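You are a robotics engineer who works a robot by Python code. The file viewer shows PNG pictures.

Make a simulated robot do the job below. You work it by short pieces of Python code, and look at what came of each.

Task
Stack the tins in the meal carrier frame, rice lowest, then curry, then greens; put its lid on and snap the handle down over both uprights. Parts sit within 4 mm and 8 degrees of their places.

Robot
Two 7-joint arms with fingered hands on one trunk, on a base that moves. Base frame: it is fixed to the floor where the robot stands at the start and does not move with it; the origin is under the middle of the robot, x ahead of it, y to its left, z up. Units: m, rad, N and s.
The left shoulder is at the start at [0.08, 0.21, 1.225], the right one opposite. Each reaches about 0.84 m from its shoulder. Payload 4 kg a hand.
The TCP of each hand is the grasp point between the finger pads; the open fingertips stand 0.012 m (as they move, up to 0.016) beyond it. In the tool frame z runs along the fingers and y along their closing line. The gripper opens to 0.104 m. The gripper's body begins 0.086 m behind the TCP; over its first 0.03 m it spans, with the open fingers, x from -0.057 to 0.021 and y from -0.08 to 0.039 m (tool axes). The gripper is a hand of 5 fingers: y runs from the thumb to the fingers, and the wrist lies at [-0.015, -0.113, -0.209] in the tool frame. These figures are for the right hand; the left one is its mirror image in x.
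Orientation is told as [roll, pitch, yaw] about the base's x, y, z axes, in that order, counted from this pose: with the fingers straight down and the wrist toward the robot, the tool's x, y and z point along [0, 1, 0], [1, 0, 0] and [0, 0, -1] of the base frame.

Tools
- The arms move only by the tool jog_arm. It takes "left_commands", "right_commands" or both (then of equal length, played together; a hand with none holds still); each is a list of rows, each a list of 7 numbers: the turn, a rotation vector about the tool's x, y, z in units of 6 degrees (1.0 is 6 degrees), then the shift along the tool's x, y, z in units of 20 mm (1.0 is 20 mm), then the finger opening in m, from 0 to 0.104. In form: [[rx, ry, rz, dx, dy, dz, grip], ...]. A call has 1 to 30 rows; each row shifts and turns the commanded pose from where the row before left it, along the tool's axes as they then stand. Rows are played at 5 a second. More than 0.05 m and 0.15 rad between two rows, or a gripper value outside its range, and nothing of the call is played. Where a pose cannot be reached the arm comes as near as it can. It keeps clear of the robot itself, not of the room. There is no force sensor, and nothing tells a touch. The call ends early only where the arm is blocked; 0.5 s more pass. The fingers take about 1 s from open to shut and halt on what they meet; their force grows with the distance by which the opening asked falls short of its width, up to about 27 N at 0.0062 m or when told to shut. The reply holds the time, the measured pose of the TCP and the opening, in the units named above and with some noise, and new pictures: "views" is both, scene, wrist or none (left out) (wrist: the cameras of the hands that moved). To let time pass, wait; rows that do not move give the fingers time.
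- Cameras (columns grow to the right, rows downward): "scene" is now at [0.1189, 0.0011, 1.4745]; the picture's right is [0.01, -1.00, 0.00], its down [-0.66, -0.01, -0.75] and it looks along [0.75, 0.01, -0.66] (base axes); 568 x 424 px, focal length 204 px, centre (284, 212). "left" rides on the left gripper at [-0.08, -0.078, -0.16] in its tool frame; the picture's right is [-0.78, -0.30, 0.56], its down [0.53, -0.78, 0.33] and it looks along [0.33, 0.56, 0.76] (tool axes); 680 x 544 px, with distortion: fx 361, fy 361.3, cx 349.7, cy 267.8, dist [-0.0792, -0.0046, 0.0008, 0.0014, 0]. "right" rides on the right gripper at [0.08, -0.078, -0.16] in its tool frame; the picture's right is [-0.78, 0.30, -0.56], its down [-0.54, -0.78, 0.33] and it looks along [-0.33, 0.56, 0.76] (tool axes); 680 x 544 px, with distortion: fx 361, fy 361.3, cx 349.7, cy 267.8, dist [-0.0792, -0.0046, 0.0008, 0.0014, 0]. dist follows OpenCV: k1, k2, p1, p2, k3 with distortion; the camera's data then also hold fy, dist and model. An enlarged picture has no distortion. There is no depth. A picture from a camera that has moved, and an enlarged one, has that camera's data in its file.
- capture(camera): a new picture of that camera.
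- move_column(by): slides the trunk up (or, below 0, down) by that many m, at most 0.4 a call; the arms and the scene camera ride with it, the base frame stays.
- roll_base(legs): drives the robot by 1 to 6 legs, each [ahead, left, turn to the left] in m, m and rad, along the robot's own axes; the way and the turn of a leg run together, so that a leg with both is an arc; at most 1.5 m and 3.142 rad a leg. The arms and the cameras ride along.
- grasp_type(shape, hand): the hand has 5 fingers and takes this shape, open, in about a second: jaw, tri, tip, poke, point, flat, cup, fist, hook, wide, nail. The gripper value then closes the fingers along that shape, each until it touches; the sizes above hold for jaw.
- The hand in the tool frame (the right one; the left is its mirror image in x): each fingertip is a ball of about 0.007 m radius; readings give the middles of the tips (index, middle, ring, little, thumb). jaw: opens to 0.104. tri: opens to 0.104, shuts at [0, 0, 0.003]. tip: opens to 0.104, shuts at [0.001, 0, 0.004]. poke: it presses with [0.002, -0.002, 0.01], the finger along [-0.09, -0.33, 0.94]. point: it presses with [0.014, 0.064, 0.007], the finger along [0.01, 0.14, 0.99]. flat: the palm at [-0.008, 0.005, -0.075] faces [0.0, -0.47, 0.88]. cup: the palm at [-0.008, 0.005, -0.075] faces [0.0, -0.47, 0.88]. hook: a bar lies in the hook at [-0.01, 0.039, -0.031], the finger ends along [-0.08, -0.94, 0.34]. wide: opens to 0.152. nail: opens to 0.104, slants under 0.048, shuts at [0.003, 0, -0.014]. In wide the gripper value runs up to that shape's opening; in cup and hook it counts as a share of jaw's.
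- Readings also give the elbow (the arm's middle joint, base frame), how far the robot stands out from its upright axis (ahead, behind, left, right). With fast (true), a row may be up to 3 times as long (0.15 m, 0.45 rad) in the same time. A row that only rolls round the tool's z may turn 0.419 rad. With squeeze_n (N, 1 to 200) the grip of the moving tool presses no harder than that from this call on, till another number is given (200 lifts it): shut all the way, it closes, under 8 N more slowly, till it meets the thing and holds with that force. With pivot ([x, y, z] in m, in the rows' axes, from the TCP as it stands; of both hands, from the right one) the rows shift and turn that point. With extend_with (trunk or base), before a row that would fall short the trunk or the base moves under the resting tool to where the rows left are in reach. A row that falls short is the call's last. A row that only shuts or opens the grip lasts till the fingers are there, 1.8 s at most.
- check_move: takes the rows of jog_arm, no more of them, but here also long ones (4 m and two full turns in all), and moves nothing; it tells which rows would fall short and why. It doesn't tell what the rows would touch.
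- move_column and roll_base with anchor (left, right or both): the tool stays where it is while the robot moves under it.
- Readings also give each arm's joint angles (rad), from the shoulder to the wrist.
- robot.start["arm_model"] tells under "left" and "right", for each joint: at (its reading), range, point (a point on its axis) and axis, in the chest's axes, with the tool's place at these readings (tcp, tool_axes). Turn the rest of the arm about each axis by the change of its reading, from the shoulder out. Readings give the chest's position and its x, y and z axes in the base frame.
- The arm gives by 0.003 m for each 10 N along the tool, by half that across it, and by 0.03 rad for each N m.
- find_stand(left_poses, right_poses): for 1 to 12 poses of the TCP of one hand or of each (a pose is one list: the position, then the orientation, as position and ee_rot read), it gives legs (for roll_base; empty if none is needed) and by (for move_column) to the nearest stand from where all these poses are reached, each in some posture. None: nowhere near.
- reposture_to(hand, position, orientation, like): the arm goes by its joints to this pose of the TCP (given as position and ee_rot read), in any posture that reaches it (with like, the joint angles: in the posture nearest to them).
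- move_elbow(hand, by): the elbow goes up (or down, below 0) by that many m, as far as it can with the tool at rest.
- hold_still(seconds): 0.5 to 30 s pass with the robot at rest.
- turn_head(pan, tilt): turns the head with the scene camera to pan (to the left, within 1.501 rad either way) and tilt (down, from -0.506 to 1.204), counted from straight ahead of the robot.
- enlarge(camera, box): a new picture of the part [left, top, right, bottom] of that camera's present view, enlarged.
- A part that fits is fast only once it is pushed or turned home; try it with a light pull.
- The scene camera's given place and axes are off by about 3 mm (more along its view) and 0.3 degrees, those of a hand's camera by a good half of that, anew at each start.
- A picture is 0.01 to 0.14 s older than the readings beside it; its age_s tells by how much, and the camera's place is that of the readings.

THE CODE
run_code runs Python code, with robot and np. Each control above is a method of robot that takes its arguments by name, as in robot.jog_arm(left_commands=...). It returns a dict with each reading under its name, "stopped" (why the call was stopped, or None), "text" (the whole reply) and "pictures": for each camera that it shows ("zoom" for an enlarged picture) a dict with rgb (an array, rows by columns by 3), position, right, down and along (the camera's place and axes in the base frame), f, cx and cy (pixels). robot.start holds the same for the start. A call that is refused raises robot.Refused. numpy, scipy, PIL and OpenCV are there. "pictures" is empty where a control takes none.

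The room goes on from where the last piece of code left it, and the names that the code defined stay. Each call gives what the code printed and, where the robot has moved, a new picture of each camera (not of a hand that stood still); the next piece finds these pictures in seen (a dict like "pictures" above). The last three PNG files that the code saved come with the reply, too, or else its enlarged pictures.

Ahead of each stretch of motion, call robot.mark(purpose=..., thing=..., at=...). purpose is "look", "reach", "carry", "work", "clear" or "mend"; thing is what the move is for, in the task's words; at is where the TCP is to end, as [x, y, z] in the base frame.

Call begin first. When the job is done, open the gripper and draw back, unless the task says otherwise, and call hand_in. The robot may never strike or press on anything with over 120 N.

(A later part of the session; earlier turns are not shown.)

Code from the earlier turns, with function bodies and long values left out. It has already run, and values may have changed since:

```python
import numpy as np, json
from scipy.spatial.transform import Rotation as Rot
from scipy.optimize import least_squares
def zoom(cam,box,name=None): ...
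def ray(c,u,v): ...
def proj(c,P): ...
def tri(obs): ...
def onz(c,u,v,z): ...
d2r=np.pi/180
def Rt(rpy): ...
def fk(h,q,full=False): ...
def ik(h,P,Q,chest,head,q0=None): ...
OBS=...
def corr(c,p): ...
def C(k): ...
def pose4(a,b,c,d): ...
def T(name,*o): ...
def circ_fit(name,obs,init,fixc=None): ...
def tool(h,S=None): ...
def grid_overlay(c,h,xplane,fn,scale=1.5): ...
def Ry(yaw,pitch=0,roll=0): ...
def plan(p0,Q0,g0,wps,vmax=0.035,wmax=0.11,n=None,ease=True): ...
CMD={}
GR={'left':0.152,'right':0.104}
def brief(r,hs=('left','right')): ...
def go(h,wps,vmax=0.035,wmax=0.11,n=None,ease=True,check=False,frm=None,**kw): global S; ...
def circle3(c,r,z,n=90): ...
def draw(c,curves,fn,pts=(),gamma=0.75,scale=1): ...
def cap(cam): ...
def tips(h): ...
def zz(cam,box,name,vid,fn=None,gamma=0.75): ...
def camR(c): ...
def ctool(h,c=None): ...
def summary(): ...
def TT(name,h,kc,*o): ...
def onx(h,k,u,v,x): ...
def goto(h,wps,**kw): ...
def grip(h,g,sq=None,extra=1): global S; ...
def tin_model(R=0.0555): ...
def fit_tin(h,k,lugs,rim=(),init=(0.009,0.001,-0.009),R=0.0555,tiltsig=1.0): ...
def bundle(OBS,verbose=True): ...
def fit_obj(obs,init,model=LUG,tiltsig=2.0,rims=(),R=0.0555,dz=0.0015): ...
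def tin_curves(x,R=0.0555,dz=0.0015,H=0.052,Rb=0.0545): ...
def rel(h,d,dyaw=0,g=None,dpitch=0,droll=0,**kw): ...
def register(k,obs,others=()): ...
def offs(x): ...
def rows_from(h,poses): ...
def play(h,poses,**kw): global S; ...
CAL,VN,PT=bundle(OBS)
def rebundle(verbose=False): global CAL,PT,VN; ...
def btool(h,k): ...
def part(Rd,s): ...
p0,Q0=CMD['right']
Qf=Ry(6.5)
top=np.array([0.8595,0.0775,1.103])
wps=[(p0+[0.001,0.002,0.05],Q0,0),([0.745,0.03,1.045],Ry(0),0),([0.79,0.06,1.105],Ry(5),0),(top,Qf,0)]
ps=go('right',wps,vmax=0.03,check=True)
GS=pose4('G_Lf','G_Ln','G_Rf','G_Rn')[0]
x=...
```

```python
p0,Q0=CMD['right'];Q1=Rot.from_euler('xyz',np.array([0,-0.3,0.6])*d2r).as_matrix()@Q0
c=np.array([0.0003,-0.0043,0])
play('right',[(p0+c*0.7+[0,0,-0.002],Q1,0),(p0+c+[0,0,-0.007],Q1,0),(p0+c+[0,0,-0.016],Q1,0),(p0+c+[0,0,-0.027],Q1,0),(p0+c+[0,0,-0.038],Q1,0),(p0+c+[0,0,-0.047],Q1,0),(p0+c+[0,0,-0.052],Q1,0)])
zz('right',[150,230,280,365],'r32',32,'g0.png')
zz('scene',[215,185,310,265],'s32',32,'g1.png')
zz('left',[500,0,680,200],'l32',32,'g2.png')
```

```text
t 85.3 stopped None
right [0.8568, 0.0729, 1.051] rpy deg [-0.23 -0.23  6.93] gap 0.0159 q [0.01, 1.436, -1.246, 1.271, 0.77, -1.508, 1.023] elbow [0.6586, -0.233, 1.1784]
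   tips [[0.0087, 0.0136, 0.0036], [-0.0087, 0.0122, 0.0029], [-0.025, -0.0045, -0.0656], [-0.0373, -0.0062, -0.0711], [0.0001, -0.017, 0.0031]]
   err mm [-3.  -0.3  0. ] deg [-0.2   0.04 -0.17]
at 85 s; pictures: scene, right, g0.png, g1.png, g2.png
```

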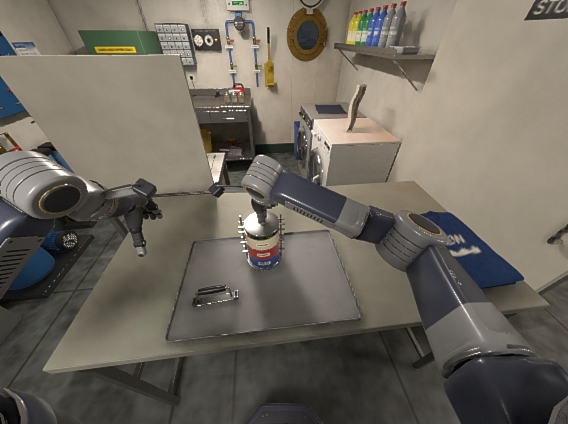

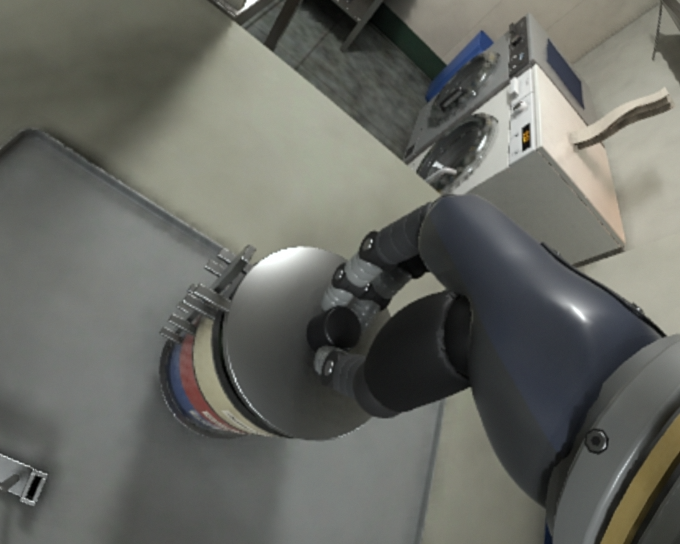

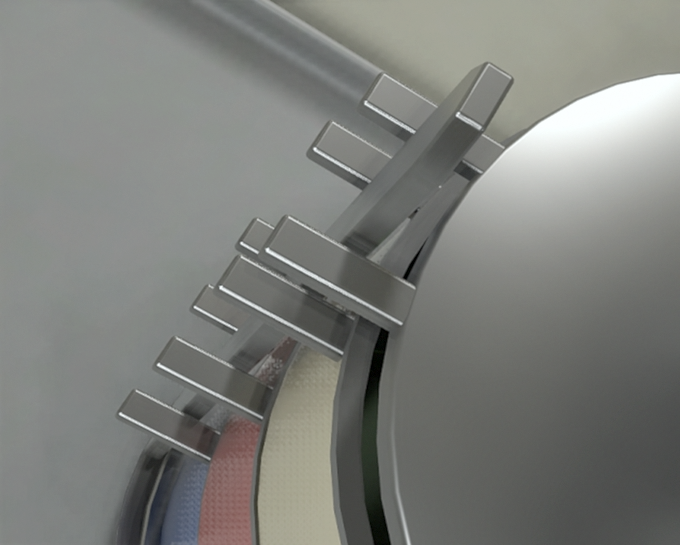

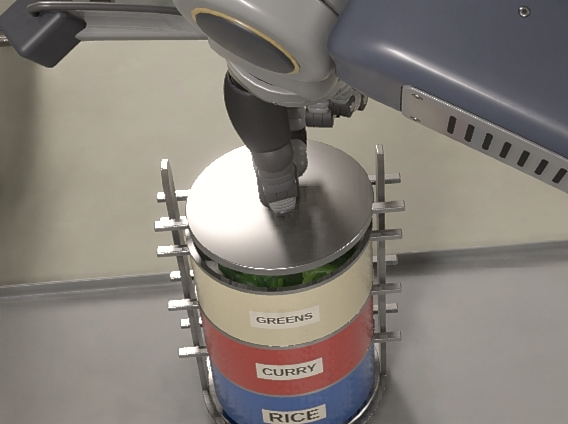

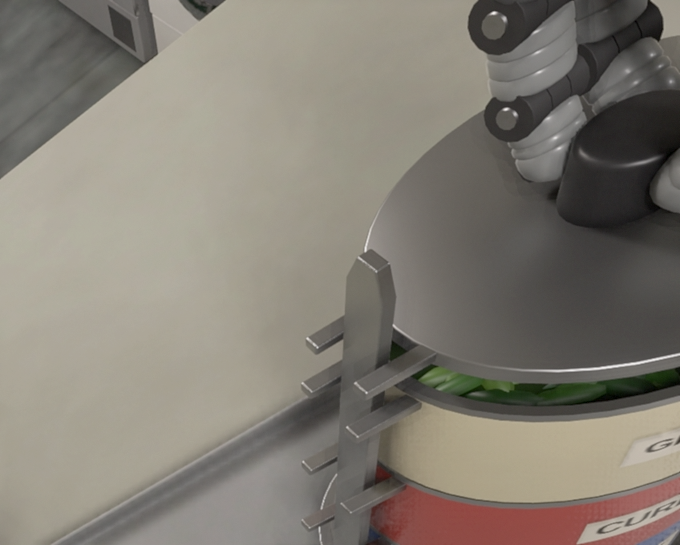

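```python
OBS['G_Lf']+=[('l32',303,386),('r32',322,136)];OBS['G_Ln']+=[('s32',157,251),('l32',350,430),('r32',230,272)]
OBS['G_Rn']+=[('s32',401,233)]
OBS['C2_Lf']+=[('r32',248,231),('l32',305,463),('s32',170,275)];OBS['C2_Ln']+=[('r32',166,351),('s32',168,304),('l32',345,504)]
OBS['C2_Rf']+=[('s32',397,258)];OBS['C2_Rn']+=[('s32',401,286)]
OBS['upR']+=[('s32',380,148)];OBS['upL']+=[('s32',165,163),('r32',486,96),('l32',374,261)]
rebundle();summary();print(pose4('G_Lf','G_Ln','G_Rf','G_Rn'));print(pose4('C2_Lf','C2_Ln','C2_Rf','C2_Rn'));print({k:PT[k] for k in ['upL','upR','G_Lf','G_Ln','G_Rf','G_Rn']})
for v in VN:
    if v[1]==32: print(v,VN[v])
GS=pose4('G_Lf','G_Ln','G_Rf','G_Rn')[0]
x=fit_obj([('Lf','s32',157,196),('Ln','s32',155,225),('Rf','s32',400,176),('Rn','s32',404,204),('Lf','r32',375,88),('Ln','r32',277,232),('Lf','l32',310,343),('Ln','l32',361,387)],[0.86,0.078,1.035,7],tiltsig=5);offs(x);print(x[:3]-GS)
```

```text
scene [-0.0001  0.0009  0.002   0.0035  0.0006 -0.0012]
left [-0.002   0.0011 -0.0048 -0.0002 -0.0013  0.001 ]
right [-0.0005  0.0014 -0.0007 -0.0015  0.0006  0.0003]
curry [ 0.8849 -0.0987  0.9125] 0.97 0.1435
rice [ 0.721  -0.1418  0.9132] -74.85 0.1433
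greens [0.8411 0.2547 0.912 ] 19.38 0.143
lid [0.7312 0.0135 0.8731] -4.75 0.1431
frame [0.8595 0.0768 1.067 ] 6.57 0.1212
handle [0.6957 0.2094 0.8785] 11.52 0.1209
(array([0.858 , 0.0766, 1.0125]), np.float64(6.2609502178122085), np.float64(0.14345639845903033), np.float64(0.024421750588263354))
(array([0.8574, 0.0767, 0.9658]), np.float64(6.039204290970304), np.float64(0.14359218531001297), np.float64(0.024181452290755707))
{'upL': array([0.8525, 0.137 , 1.0668]), 'upR': array([0.8664, 0.0166, 1.0672]), 'G_Lf': array([0.8623, 0.1494, 1.0118]), 'G_Ln': array([0.8381, 0.1465, 1.0121]), 'G_Rf': array([0.8775, 0.0065, 1.0135]), 'G_Rn': array([0.8542, 0.0042, 1.0127])}
('left', 32) [-0.0002 -0.0004 -0.0004  0.      0.0003 -0.0001]
('right', 32) [-0.0004 -0.0004  0.0002  0.0006  0.0001  0.0003]
('scene', 32) [-0.0001 -0.0004  0.0001  0.0008 -0.0001 -0.    ]
obj [0.8586 0.075  1.0341] [-0.98 -0.47  6.56] res [ 0.6 -0.2 -0.  -0.1 -0.2 -0.   0.1  0.  -1.1  0.6  0.6  0.8  0.2 -1.8 -2.6 -0.5 -0.2 -0.1]
offset in frame axes mm [ -1.1  -1.6 -32.9] world [ -0.9  -1.7 -32.9] yaw -0.01
[ 0.0005 -0.0016  0.0216]
at 85 s; pictures: none, as the robot has not moved
```

```python
p0,Q0=CMD['right']
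c=np.array([-0.0002,0.0015,0])
play('right',[(p0+c+[0,0,-0.002],Q0,0),(p0+c+[0,0,-0.007],Q0,0),(p0+c+[0,0,-0.012],Q0,0),(p0+c+[0,0,-0.016],Q0,0)])
zz('right',[150,230,280,365],'r33',33,'g0.png')
zz('scene',[215,185,310,265],'s33',33,'g1.png')
zz('left',[500,0,680,200],'l33',33,'g2.png')
```

```text
t 86.5 stopped None
right [0.8584, 0.0746, 1.0386] rpy deg [-0.23 -0.23  6.93] gap 0.0154 q [0.012, 1.429, -1.278, 1.265, 0.771, -1.48, 1.042] elbow [0.6562, -0.2348, 1.1759]
   tips [[0.0087, 0.0136, 0.0036], [-0.0087, 0.0122, 0.0029], [-0.025, -0.0045, -0.0656], [-0.0373, -0.0062, -0.0711], [0.0001, -0.017, 0.0031]]
   err mm [-1.2 -0.1  3.6] deg [-0.2   0.04 -0.17]
at 87 s; pictures: scene, right, g0.png, g1.png, g2.png
```

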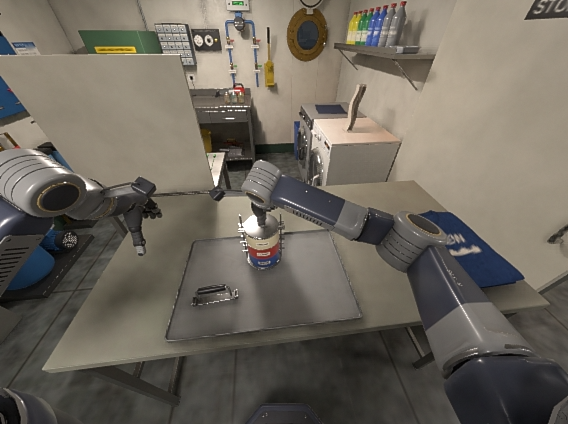

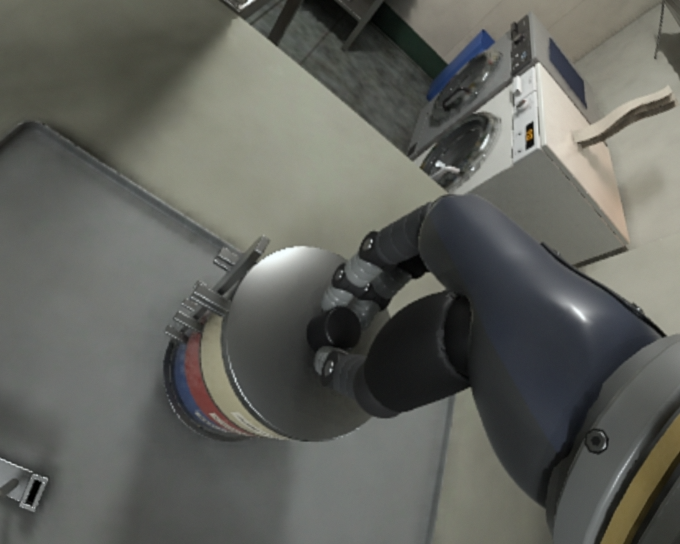

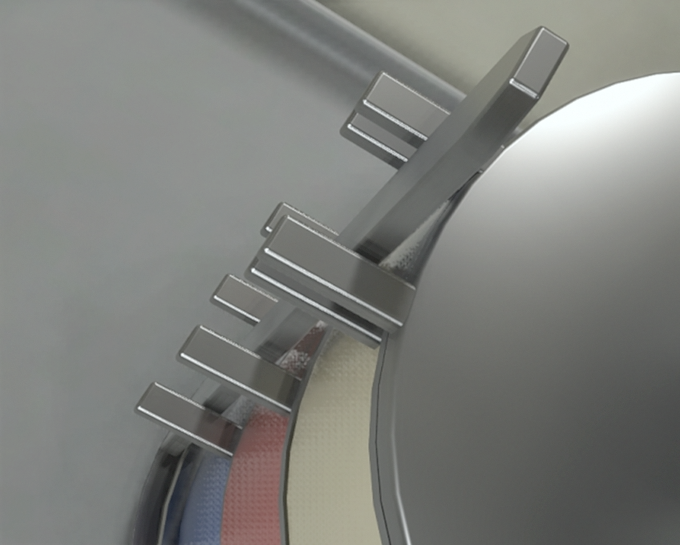

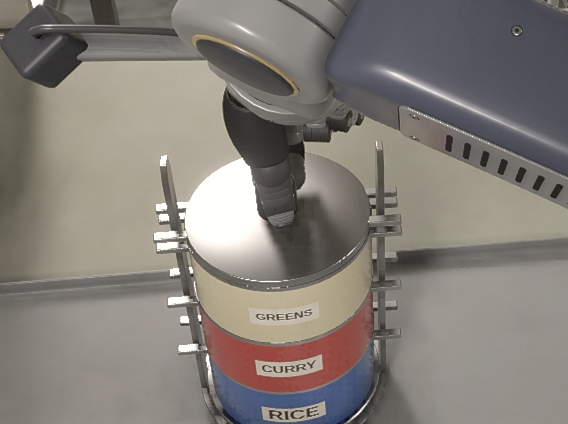

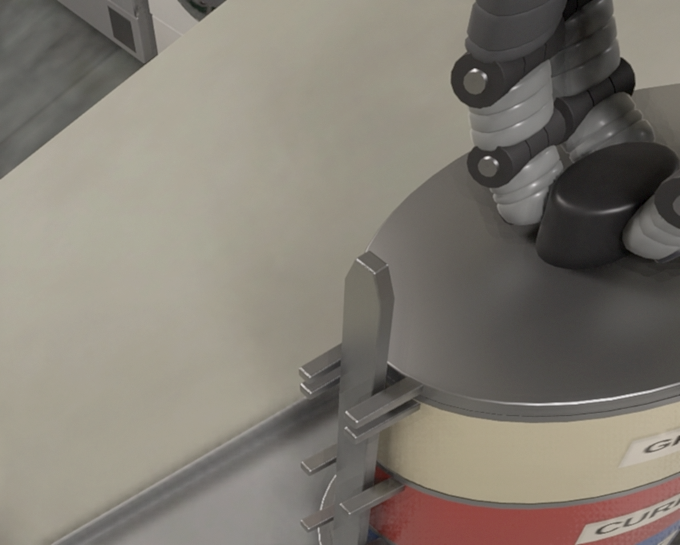

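```python
register('l33',[('upL',372,263),('C2_Lf',304,465),('C2_Ln',344,505),('G_Ln',349,431)])
register('r33',[('upL',539,61),('C2_Ln',191,339)])
register('s33',[('upL',163,159),('upR',379,145),('C2_Ln',167,301),('C2_Rn',400,283),('C2_Rf',396,255)])
x=fit_obj([('Lf','s33',156,206),('Ln','s33',153,236),('Rf','s33',396,189),('Rn','s33',401,217),('Lf','r33',375,87),('Ln','r33',277,232),('Lf','l33',304,371),('Ln','l33',351,416)],[0.86,0.078,1.02,7],tiltsig=5);offs(x);print(x[:3]-GS)
zz('right',[200,340,380,460],'r33c',33,'g0.png')
zz('scene',[235,210,290,255],'s33c',33,'g1.png')
zz('left',[600,90,680,170],'l33c',33,'g2.png')
```

```text
reg l33 [-0.0007 -0.0009 -0.0005  0.0001  0.0003 -0.0005] [-1.8 -1.9  0.9 -0.3  0.4  1.3  0.6  0.8]
reg r33 [ 0.0024 -0.0015  0.001   0.001   0.0006  0.0009] [ 0.8  0.6 -0.4 -1.3]
reg s33 [ 0.0001 -0.0005  0.0002  0.0009  0.0001 -0.0001] [ 0.5  1.4 -0.2  0.4 -0.4 -0.8  0.1 -0.6  0.2 -1.1]
obj [0.858  0.0767 1.0218] [-0.52 -0.81  6.44] res [ 0.2  1.   0.6  0.2  0.1 -0.1 -0.7  0.1 -0.4 -0.3  0.1  0.   0.9 -0.5 -0.4 -0.3 -0.1 -0.2]
offset in frame axes mm [ -1.5   0.1 -45.2] world [ -1.5  -0.1 -45.2] yaw -0.13
[-0.0001  0.      0.0093]
at 87 s; pictures: g0.png, g1.png, g2.png
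```

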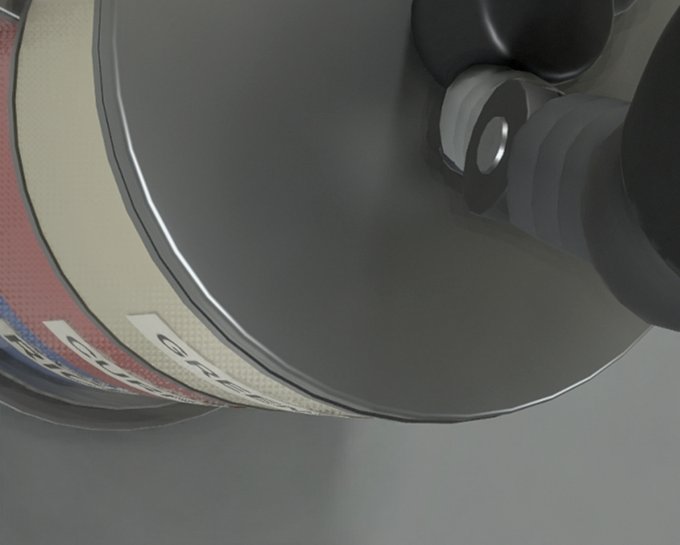

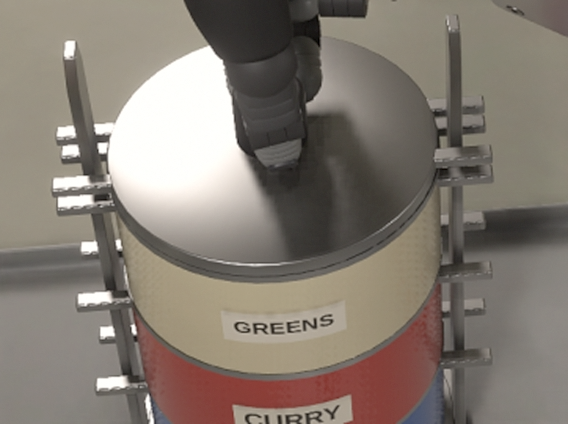

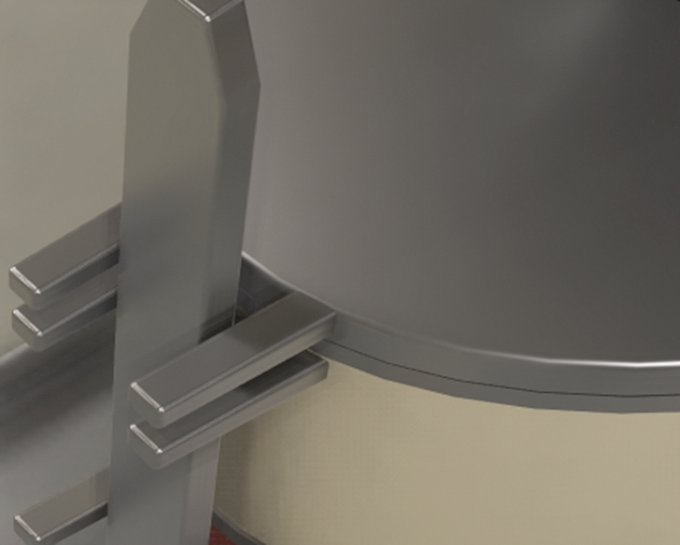

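```python
robot.mark(purpose='clear',thing='lid',at=[0.77,-0.145,1.11])
p0,Q0=CMD['right']
play('right',[(p0+[0,0,0.003],Q0,0.045),(p0+[0,0,0.003],Q0,0.045)])
p0,Q0=CMD['right']
wps=[(p0+[0,0,0.04],Q0,0.055),(p0+[-0.02,-0.045,0.073],Ry(4),0.07),([0.77,-0.145,1.11],Ry(-3),0.09)]
go('right',wps)
zz('scene',[215,195,310,275],'s34',34,'g0.png')
zz('right',[30,40,230,200],'r34',34,'g1.png')
zz('left',[560,30,680,170],'l34',34,'g2.png')
```

```text
t 87.4 stopped None
right [0.8584, 0.0747, 1.0388] rpy deg [-0.23 -0.11  6.93] gap 0.0276 q [0.01, 1.429, -1.276, 1.264, 0.773, -1.482, 1.038] elbow [0.6564, -0.2336, 1.1732]
   tips [[0.0093, 0.0222, 0.0041], [-0.0095, 0.0204, 0.0032], [-0.0249, -0.005, -0.0654], [-0.037, -0.0056, -0.0699], [0.0, -0.024, 0.0034]]
   err mm [-1.2 -0.   0.8] deg [-0.22  0.16 -0.17]
t 90.1 stopped None
right [0.7699, -0.1425, 1.1119] rpy deg [-0.11  0.06 -2.92] gap 0.091 q [0.693, 1.501, -1.129, 1.915, 1.031, -1.754, 1.075] elbow [0.5782, -0.4154, 1.1975]
   tips [[0.0096, 0.0513, 0.0031], [-0.0094, 0.0523, 0.0037], [-0.0253, -0.0065, -0.0549], [-0.0362, -0.008, -0.0618], [-0.0003, -0.054, 0.0026]]
   err mm [-0.1  2.5  1.9] deg [-0.11  0.06  0.08]
at 90 s; pictures: scene, right, g0.png, g1.png, g2.png
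```

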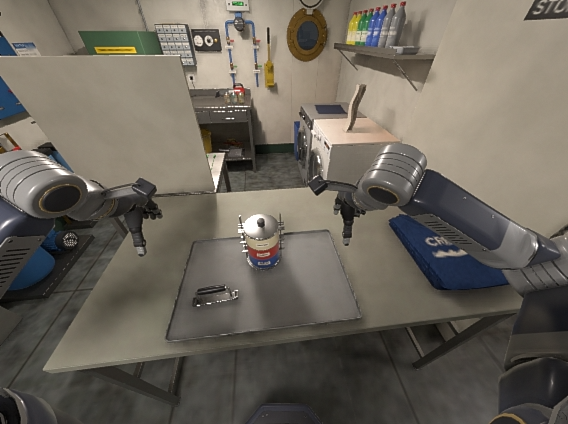

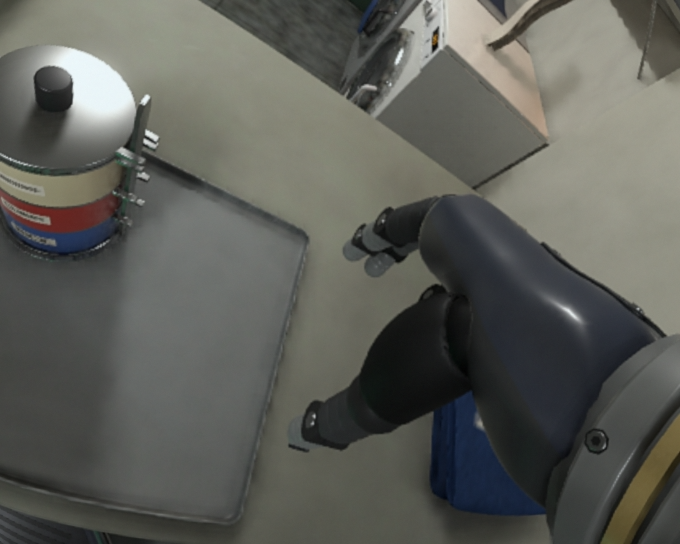

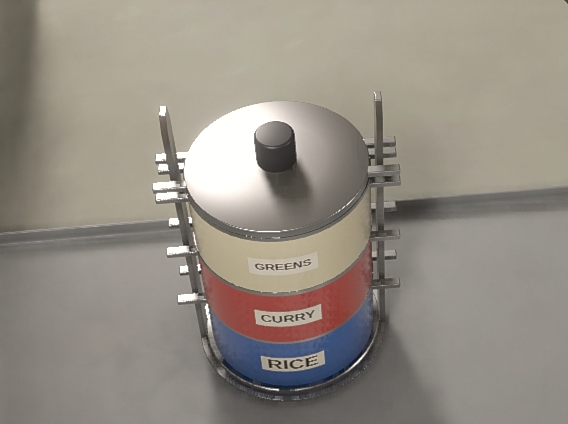

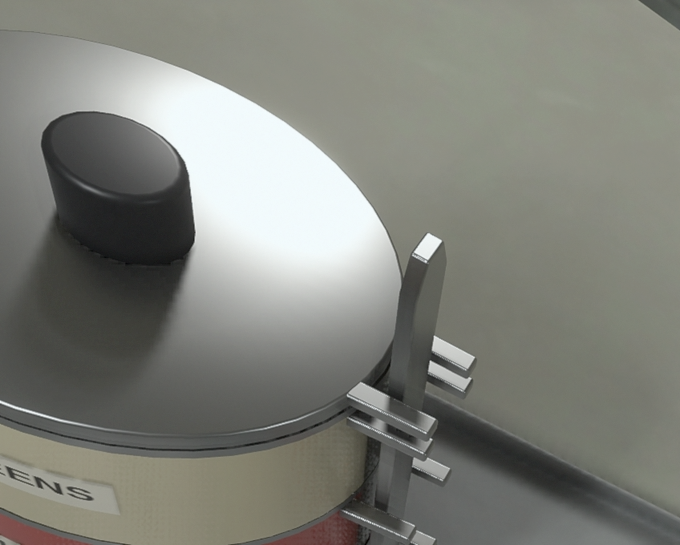

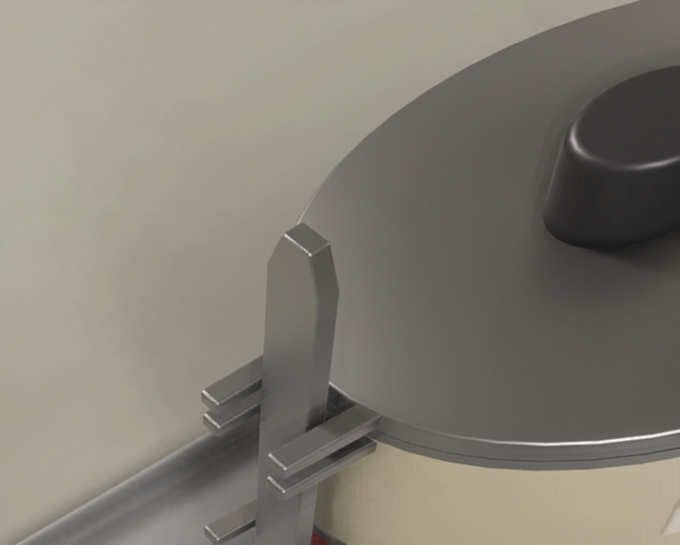

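```python
HC,HY=pose4('slotL','slotL','slotR','slotR')[:2];ax=(PT['slotL']-PT['slotR']);ax[2]=0;ax/=np.linalg.norm(ax);fw=np.array([ax[1],-ax[0],0])
sil=[('l28b',315,189),('l28b',375,285),('l_handle',255,197),('l_handle',303,262),('s28b',113,184),('s28b',116,216),('l2_handle',297,222),('l2_handle',375,325),('s2_greens',262,286),('s2_greens',266,322),('s_b',159,232),('s_b',161,261)]
def f(x):
    c=HC+fw*x[0];c[2]=x[1];r=[]
    for k,u,v in sil:
        o,d=ray(C(k),u,v);n=np.cross(d,ax);n/=np.linalg.norm(n);r.append(abs((o-c)@n)-x[2])
    return np.array(r)
s=least_squares(f,[0,0.923,0.011]);print(HC,HY,s.x,(s.fun*1000).round(1))
BARZ=s.x[1]
zs=HC[2]
def dims(k,pts,z):
    P=np.array([onz(C(k),u,v,z) for u,v in pts]);return (np.c_[(P-P.mean(0))@fw,(P-P.mean(0))@ax]*1000).round(1).tolist(),P.mean(0)
print('slot R',dims('l28b',[(564,112),(589,102),(654,173),(628,183)],zs))
print('slot L',dims('l28b',[(55,330),(76,321),(115,388),(93,396)],zs))
print('tip L',dims('l34',[(285,235),(302,224),(330,243),(312,255)],1.067))
print('tip R',dims('r34',[(412,256),(429,233),(443,240),(426,262)],1.067))
print('tip L',dims('r33',[(541,27),(569,44),(538,96),(511,79)],1.067))
zz('right',[60,110,160,190],'r34b',34,'g0.png')
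```

```text
[0.6957 0.2094 0.8785] 11.51882467070655 [0.0001 0.9228 0.0098] [ 0.4  0.1 -0.5  0.5 -0.2  0.5  0.5  0.5  0.1 -1.1 -0.2 -0.5]
slot R ([[8.6, 2.5], [8.5, -2.6], [-8.6, -2.5], [-8.5, 2.6]], array([0.7077, 0.1505, 0.8785]))
slot L ([[8.2, 2.6], [8.2, -3.1], [-8.3, -2.5], [-8.1, 3.0]], array([0.6837, 0.2685, 0.8785]))
tip L ([[3.9, 1.3], [3.7, -1.7], [-3.8, -1.4], [-3.8, 1.8]], array([0.8531, 0.1363, 1.067 ]))
tip R ([[-4.2, 1.8], [4.1, 1.1], [4.1, -1.8], [-4.0, -1.0]], array([0.8647, 0.0162, 1.067 ]))
tip L ([[3.8, 1.4], [3.7, -2.1], [-3.9, -1.3], [-3.6, 2.0]], array([0.8525, 0.137 , 1.067 ]))
at 90 s; pictures: g0.png
```

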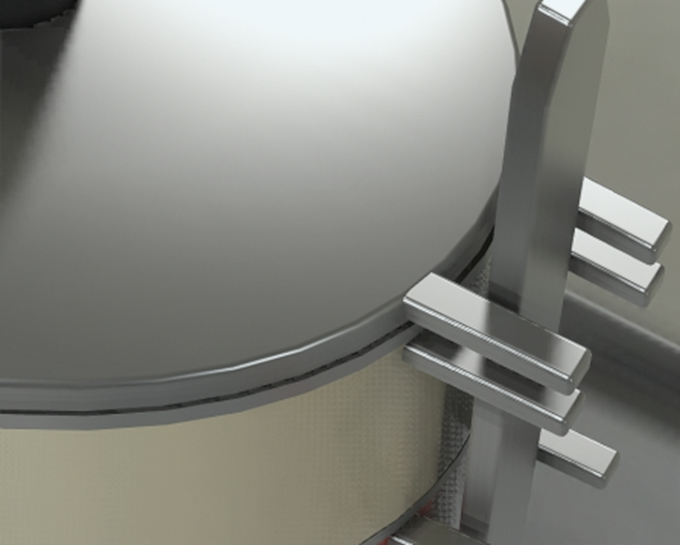

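```python
Qh=Ry(HY);gH=np.r_[HC[:2],BARZ+0.003]
robot.mark(purpose='reach',thing='handle',at=[float(v) for v in gH])
S=robot.grasp_type(shape='tri',hand='left');GR['left']=0.104;brief(S,('left',))
wps=[(gH+[0.005,0.018,0.085],Qh,0.058),(gH+[0,0,0.028],Qh,0.046)]
ps=go('left',wps,vmax=0.032,check=True)
go('left',wps,vmax=0.032)
zz('left',[230,220,530,480],'l35',35,'g0.png')
zz('scene',[165,250,260,330],'s35',35,'g1.png')
```

```text
t 91.0 stopped None
left [0.7353, 0.3211, 1.1168] rpy deg [-0.29 -0.23 11.17] gap 0.1013 q [1.225, 1.368, -0.979, 1.986, 1.114, -1.728, 0.712] elbow [0.447, 0.4887, 1.1538]
   tips [[-0.0088, 0.0587, 0.0021], [0.009, 0.0583, 0.0043], [0.0248, -0.0072, -0.0529], [0.036, -0.0086, -0.0553], [0.0, -0.0594, 0.0007]]
9 rows every row is in reach
left fingertips at the last pose, as now bent (base frame): [[0.756, 0.212, 0.95], [0.753, 0.23, 0.948], [0.685, 0.232, 1.005], [0.681, 0.243, 1.008], [0.638, 0.197, 0.951]]
t 93.3 stopped None
left [0.6975, 0.2102, 0.9536] rpy deg [-0.29 -0.17 11.17] gap 0.0444 q [1.176, 1.026, -1.634, 2.236, 0.496, -1.58, 1.117] elbow [0.4412, 0.4556, 1.0698]
   tips [[-0.0094, 0.0282, 0.0038], [0.0095, 0.0287, 0.004], [0.0246, -0.0068, -0.0556], [0.0361, -0.0085, -0.0619], [0.0001, -0.0286, 0.0033]]
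   err mm [ 1.8  0.8 -0.2] deg [-0.25 -0.22 -0.35]
at 93 s; pictures: scene, left, g0.png, g1.png
```

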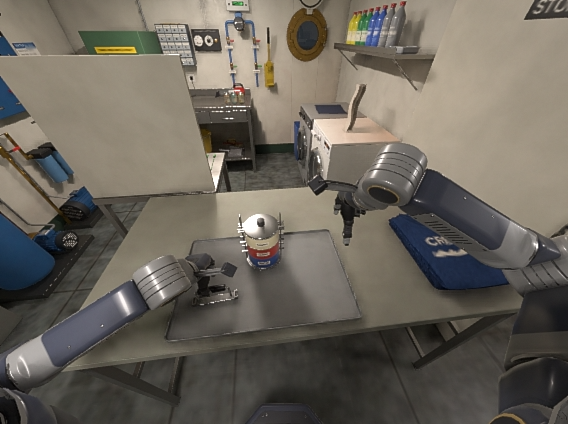

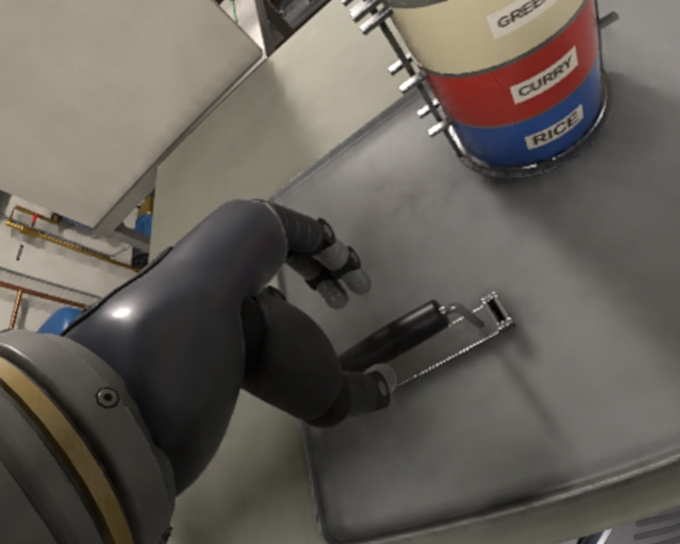

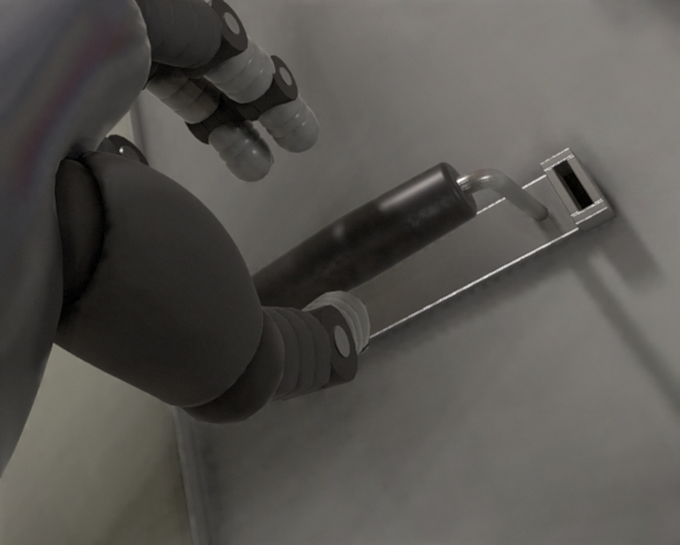

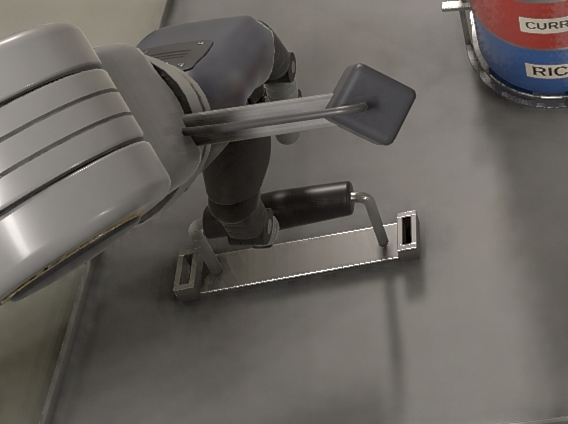

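```python
register('l35',[('slotR',575,184)])
p,Q=btool('left','l35');pt=tool('left')[0];print(p,pt,Q.T@(np.r_[HC[:2],BARZ]-p))
d=gH-(p*0.7+pt*0.3);print(d)
robot.mark(purpose='reach',thing='handle',at=[float(v) for v in gH])
rel('left',d,dyaw=0.3,droll=0.2,dpitch=0.2,g=0.04,vmax=0.015)
S=robot.jog_arm(left_commands=[[0,0,0,0,0,0,0.0]]*3,views='none',squeeze_n=24);GR['left']=0.0;brief(S,('left',))
zz('left',[230,220,530,480],'l36',36,'g0.png')
zz('scene',[165,250,260,330],'s36',36,'g1.png')
```

```text
reg l35 [-0.0009 -0.0002  0.0004  0.0001 -0.0005  0.    ] [-0.6 -0.1]
[0.6972 0.211  0.9527] [0.6975 0.2102 0.9536] [-0.0011 -0.002   0.0299]
[-0.0016 -0.0014 -0.0272]
t 94.6 stopped None
left [0.6948, 0.2098, 0.924] rpy deg [ 0.29 -0.11 11.52] gap 0.0397 q [1.208, 0.979, -1.745, 2.206, 0.393, -1.527, 1.136] elbow [0.4337, 0.4509, 1.0596]
   tips [[-0.0092, 0.027, 0.0037], [0.0081, 0.027, 0.0036], [0.0248, -0.0079, -0.0551], [0.0364, -0.0079, -0.0611], [0.0001, -0.0277, 0.0034]]
   err mm [ 0.7  1.8 -2.6] deg [ 0.1  -0.25 -0.3 ]
t 96.7 stopped None
left [0.6948, 0.2098, 0.924] rpy deg [ 0.29 -0.11 11.52] gap 0.0142 q [1.208, 0.979, -1.745, 2.208, 0.393, -1.527, 1.136] elbow [0.4337, 0.4509, 1.0596]
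   tips [[-0.0091, 0.0145, 0.0044], [0.0079, 0.0146, 0.004], [0.0248, -0.0074, -0.0635], [0.036, -0.008, -0.068], [-0.0008, -0.0146, 0.0031]]
at 97 s; pictures: scene, left, g0.png, g1.png
```

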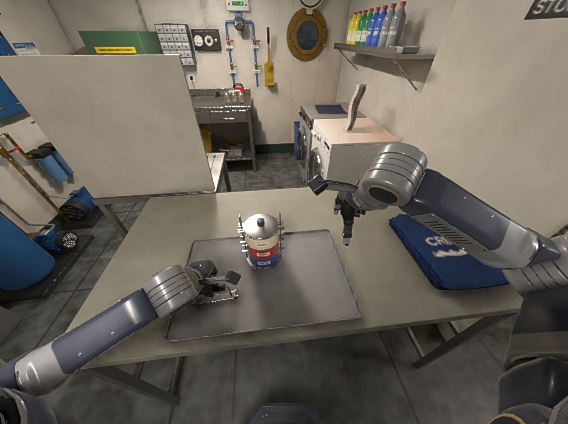

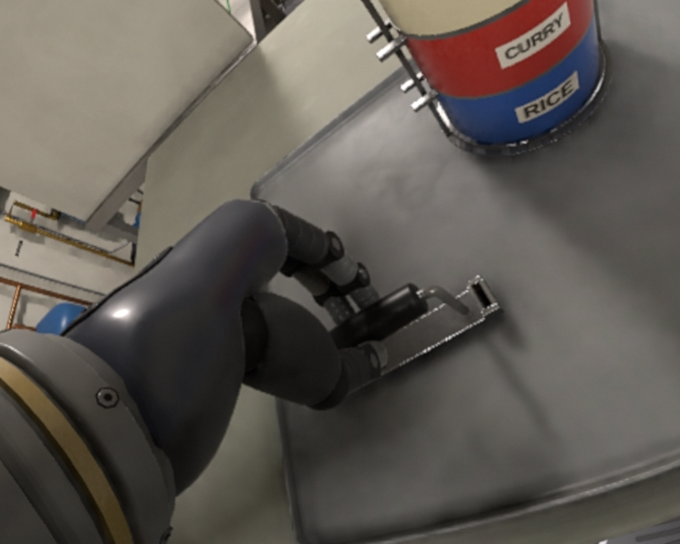

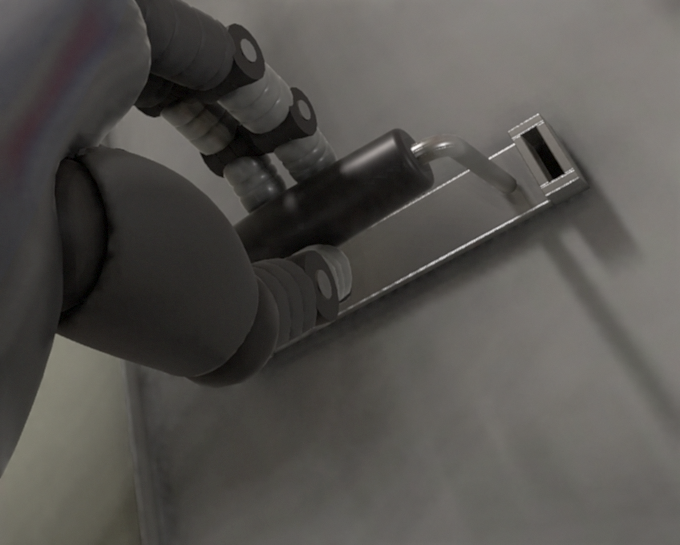

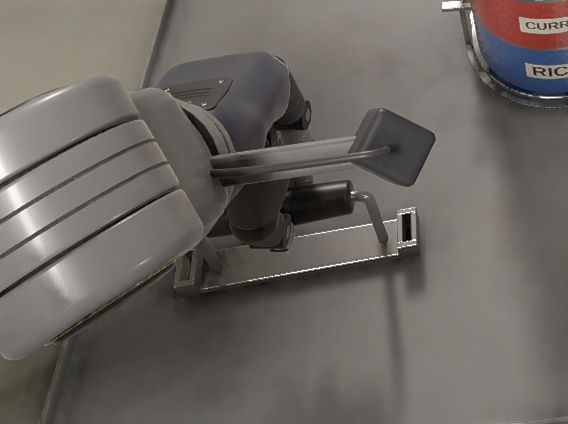

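```python
p0,Q0=CMD['left'];Rd=Rot.from_euler('z',(6.4-11.5)*d2r).as_matrix()
top=np.array([0.859,0.0762,1.140])
wps=[(p0+[0.001,-0.001,0.05],Q0,0),([0.72,0.188,1.08],part(Rd,0.4)@Q0,0),([0.785,0.128,1.141],part(Rd,0.8)@Q0,0),(top,Rd@Q0,0)]
ps=go('left',wps,vmax=0.03,check=True);print(np.array([p for p,Q in ps]))
robot.mark(purpose='carry',thing='handle',at=[0.859,0.0765,1.112])
go('left',wps,vmax=0.03)
zz('left',[420,240,540,360],'l37',37,'g0.png')
zz('scene',[215,165,310,240],'s37',37,'g1.png')
zz('right',[70,30,200,150],'r37',37,'g2.png')
```

```text
14 rows every row is in reach
left fingertips at the last pose, as now bent (base frame): [[0.875, 0.069, 1.135], [0.873, 0.086, 1.135], [0.849, 0.1, 1.202], [0.847, 0.111, 1.207], [0.844, 0.074, 1.136]]
[[0.6941 0.208  0.9369]
 [0.6945 0.2076 0.9589]
 [0.6958 0.2064 0.9878]
 [0.7003 0.2031 1.018 ]
 [0.7077 0.1975 1.0473]
 [0.7169 0.1905 1.073 ]
 [0.7282 0.1808 1.0949]
 [0.7446 0.1649 1.1168]
 [0.7643 0.1461 1.134 ]
 [0.7849 0.128  1.141 ]
 [0.8066 0.1115 1.141 ]
 [0.8305 0.0947 1.1407]
 [0.8497 0.0821 1.1403]
 [0.859  0.0762 1.14  ]]
t 100.0 stopped None
left [0.8596, 0.0765, 1.1399] rpy deg [ 0.23 -0.23  6.93] gap 0.0139 q [0.396, 1.702, -1.265, 1.466, 1.063, -1.625, 1.11] elbow [0.6306, 0.3421, 1.2593]
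   tips [[-0.0092, 0.0141, 0.004], [0.0079, 0.0146, 0.004], [0.0252, -0.0056, -0.065], [0.0366, -0.006, -0.0702], [-0.0008, -0.0146, 0.0031]]
   err mm [ 0.6  0.3 -0.1] deg [ 0.04 -0.38  0.21]
at 100 s; pictures: scene, left, g0.png, g1.png, g2.png
```

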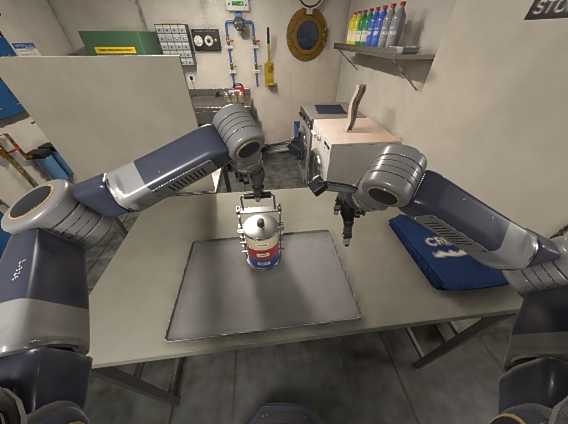

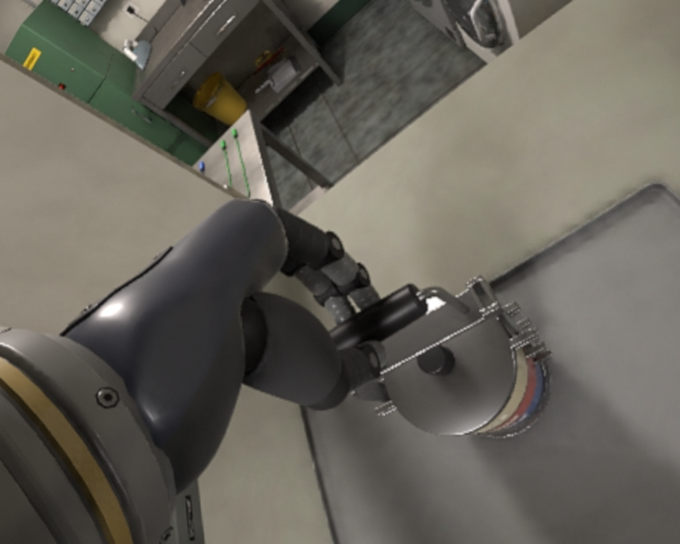

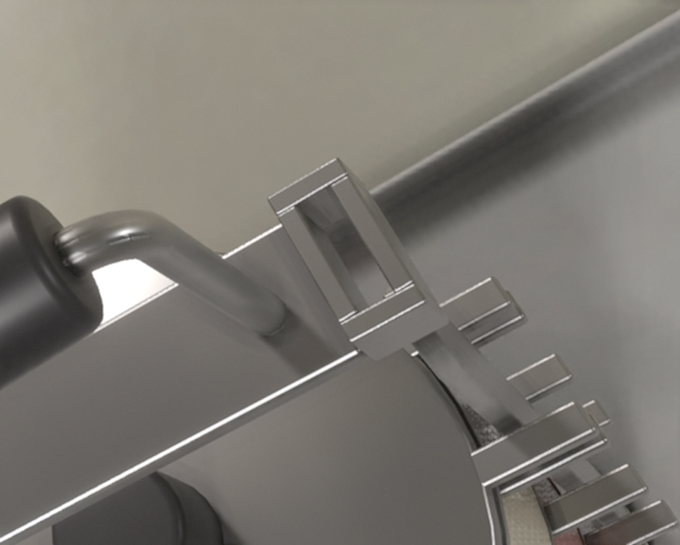

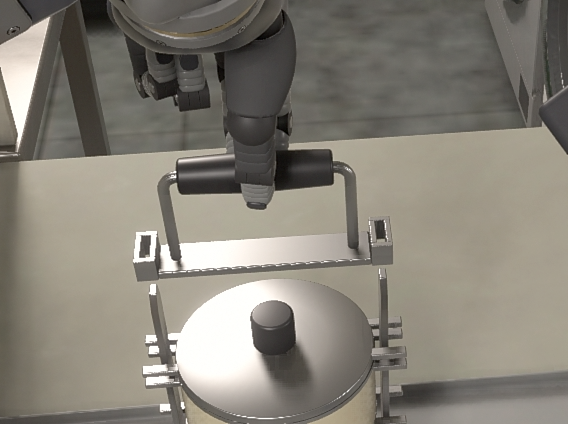

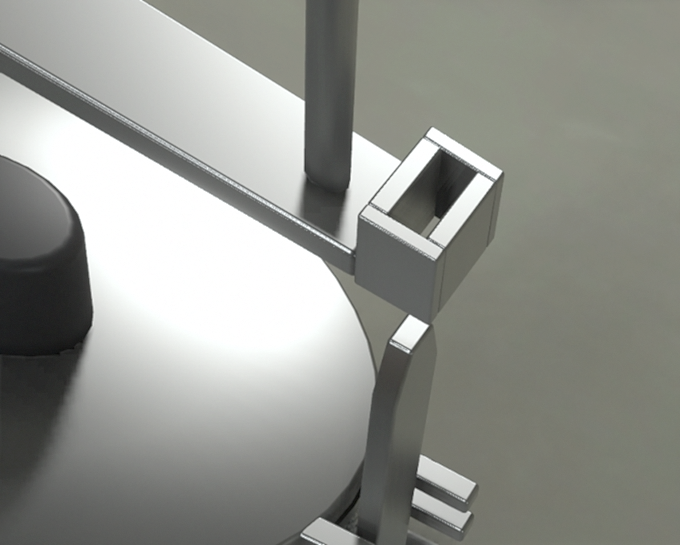

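```python
OBS['D_Rf']=[('r34',470,362),('s34',395,140),('l37',499,288),('r37',473,492),('s37',401,319)]
OBS['D_Rn']=[('r34',432,424),('s34',399,168),('l37',584,417),('s37',405,349)]
OBS['D_Lf']=[('l34',208,398),('s34',156,157),('s37',146,339)];OBS['D_Ln']=[('l34',277,462),('s34',153,186),('s37',143,370)]
OBS['upL2']=OBS.pop('upL');OBS['upR2']=OBS.pop('upR')
OBS['upL']=[('s34',163,110),('l34',307,239),('s37',153,287)];OBS['upR']=[('s34',378,95),('r34',428,248),('s37',383,272),('r37',409,333)]
OBS['C2_Rf']+=[('l37',563,365),('r34',445,473)];OBS['C2_Rn']+=[('l37',636,477)]
rebundle();summary();print({k:PT[k] for k in ['upL','upR','upL2','upR2','D_Rf','D_Rn','D_Lf','D_Ln']})
for v in VN:
    if v[1] in (34,37): print(v,VN[v])
bx,by,bh=0.0113,0.0054,0.015
HM={'sR':np.array([0,-0.0605,0]),'sL':np.array([0,0.0605,0])}
for a,sx in (('f',1),('n',-1)):
    for b,sy in (('i',1),('o',-1)):
        HM['t'+a+b]=np.array([sx*bx,-0.0605+sy*by,0]);HM['b'+a+b]=np.array([sx*bx,-0.0605+sy*by,-bh])
hobs=[('tfi','r37',431,127),('tfo','r37',503,172),('tno','r37',437,261),('tni','r37',360,215),('bni','r37',356,277),('bno','r37',431,320),('bfo','r37',494,237),
('tfi','l37',268,200),('tfo','l37',337,158),('tno','l37',425,300),('tni','l37',353,340),('bni','l37',376,360),('bno','l37',448,320),('sR','s37',380,229),('sL','s37',145,245)]
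x=fit_obj(hobs,[0.859,0.077,1.093,6.4],model=HM,tiltsig=5)
def hoff(x):
    Rm=Rot.from_euler('xyz',x[3:]).as_matrix();Rf=Rot.from_euler('z',6.5*d2r).as_matrix()
    for n,u in (('sL','upL'),('sR','upR')):
        print(n,'slot mouth - tip (fwd, left, up) mm',(Rf.T@(x[:3]+Rm@(HM[n]+[0,0,-bh])-PT[u])*1000).round(1))
hoff(x)
```

```text
scene [ 0.0001  0.0009  0.0021  0.0036  0.0004 -0.001 ]
left [-0.002   0.001  -0.0047 -0.0003 -0.0014  0.0012]
right [-0.0005  0.0015 -0.0007 -0.0015  0.0007  0.0003]
curry [ 0.8849 -0.0987  0.9125] 0.97 0.1435
rice [ 0.721  -0.1417  0.9132] -74.85 0.1433
greens [0.8411 0.2547 0.9121] 19.38 0.1429
lid [0.7311 0.0135 0.8732] -4.75 0.1431
frame [0.8577 0.0762 1.0687] 4.93 0.1215
handle [0.6957 0.2094 0.8786] 11.52 0.1209
{'upL': array([0.8525, 0.1368, 1.0674]), 'upR': array([0.8629, 0.0157, 1.0701]), 'upL2': array([0.8526, 0.1369, 1.0667]), 'upR2': array([0.866 , 0.0165, 1.0674]), 'D_Rf': array([0.877 , 0.0068, 1.0231]), 'D_Rn': array([0.8527, 0.004 , 1.0237]), 'D_Lf': array([0.8633, 0.1493, 1.0198]), 'D_Ln': array([0.8385, 0.1464, 1.0207])}
('left', 34) [-0.0001  0.0003  0.0001 -0.0002 -0.      0.0001]
('left', 37) [-0.0002 -0.0003  0.0002  0.0001 -0.0002 -0.    ]
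('right', 34) [ 0.0001 -0.0005 -0.0004  0.0003  0.0003  0.0001]
('right', 37) [-0.0001  0.001   0.0004 -0.0005 -0.0001 -0.0002]
('scene', 34) [ 0.0002 -0.0004  0.0001  0.0006  0.0002 -0.    ]
('scene', 37) [ 0.0002 -0.0003  0.0001  0.0004  0.0002  0.0001]
obj [0.8596 0.0768 1.0973] [ 0.46 -4.01  6.33] res [ 0.6 -6.5  2.7 -3.4  1.2  0.7 -1.3 -1.6 -2.   8.  -2.   8.9 -0.8  0.9 -4.2 -4.1 -1.  -3.8  2.5 -0.1 -3.4  1.4 -0.2  0.7  1.8  2.   1.   0.6 -0.6
 -1.8  0.1 -0.8]
sL slot mouth - tip (fwd, left, up) mm [ 1.4  0.2 15.5]
sR slot mouth - tip (fwd, left, up) mm [ 4.5  0.7 11.8]
at 100 s; pictures: none, as the robot has not moved
```

```python
OBS['upR']+=[o for o in OBS['upR2']];OBS['upL']+=[o for o in OBS['upL2']];OBS.pop('upR2');OBS.pop('upL2')
rebundle();print({k:PT[k] for k in ['upL','upR']});summary()
for k,u,v in OBS['upR']+OBS['upL']: print(k,onz(C(k),u,v,1.0672))
def mkHM(bx,by,bh):
    HM={'sR':np.array([0,-0.0605,0]),'sL':np.array([0,0.0605,0])}
    for a,sx in (('f',1),('n',-1)):
        for b,sy in (('i',1),('o',-1)):
            HM['t'+a+b]=np.array([sx*bx,-0.0605+sy*by,0]);HM['b'+a+b]=np.array([sx*bx,-0.0605+sy*by,-bh])
    return HM
def f(x):
    Rm=Rot.from_euler('xyz',x[3:6]).as_matrix();M=mkHM(*x[6:]);r=[]
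    for n,k,u,v in hobs: r+=list(proj(C(k),x[:3]+Rm@M[n])[0]-[u,v])
    return np.array(r)
s=least_squares(f,np.r_[x,bx,by,bh],x_scale=0.001);print(s.x[:3],np.degrees(s.x[3:6]),s.x[6:],s.fun.round(1))
x=s.x[:6];bx,by,bh=s.x[6:];HM=mkHM(bx,by,bh);hoff(x)
def hcurves(x):
    Rm=Rot.from_euler('xyz',x[3:6]).as_matrix();cs=[]
    for off in (0,0.121):
        for l in ('t','b'): cs.append(np.array([HM[l+k] for k in ('fi','fo','no','ni','fi')])+[0,off,0])
    return [x[:3]+c@Rm.T for c in cs]
draw(C('r37'),hcurves(x),'g0.png',[PT['upR']]);draw(C('l37'),hcurves(x),'g1.png',[PT['upR']]);draw(C('s37'),hcurves(x),'g2.png',[PT['upR'],PT['upL']],scale=2)
```

```text
scene [ 0.0002  0.001   0.0021  0.0037  0.0003 -0.0009]
left [-0.002   0.001  -0.0047 -0.0003 -0.0014  0.0012]
right [-0.0005  0.0015 -0.0007 -0.0015  0.0008  0.0002]
{'upL': array([0.8525, 0.1369, 1.067 ]), 'upR': array([0.8642, 0.016 , 1.0689])}
curry [ 0.8849 -0.0987  0.9125] 0.98 0.1434
rice [ 0.721  -0.1417  0.9132] -74.85 0.1433
greens [0.8411 0.2547 0.9121] 19.38 0.1429
lid [0.7311 0.0135 0.8732] -4.76 0.143
frame [0.8584 0.0765 1.0679] 5.49 0.1214
handle [0.6957 0.2094 0.8786] 11.51 0.1209
s34 [0.8667 0.0163 1.0672]
r34 [0.8654 0.0164 1.0672]
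s37 [0.8666 0.0161 1.0672]
r37 [0.8654 0.0168 1.0672]
s28 [0.8671 0.0169 1.0672]
r28 [0.8659 0.0166 1.0672]
s31 [0.865  0.0161 1.0672]
s32 [0.8675 0.0163 1.0672]
s34 [0.8525 0.1367 1.0672]
l34 [0.8523 0.137  1.0672]
s37 [0.8534 0.137  1.0672]
s28 [0.8528 0.1372 1.0672]
l28 [0.8515 0.1372 1.0672]
s32 [0.8532 0.1368 1.0672]
r32 [0.8526 0.137  1.0672]
l32 [0.851  0.137  1.0672]
[0.8597 0.0767 1.096 ] [-0.4126 -2.1942  6.2808] [0.0111 0.0053 0.0128] [-0.1  0.1 -0.1  0.8  0.2 -0.5 -0.1 -0.8 -0.2  1.2 -1.5  0.8 -1.5 -2.6  0.4 -1.2  1.3  0.1  1.4 -0.5 -2.1 -0.   0.3 -1.4  0.6  0.4  1.4  1.   0.4
  1.1]
sL slot mouth - tip (fwd, left, up) mm [ 1.  -0.2 15.8]
sR slot mouth - tip (fwd, left, up) mm [ 2.7  0.2 14.7]
at 100 s; pictures: g0.png, g1.png, g2.png
```

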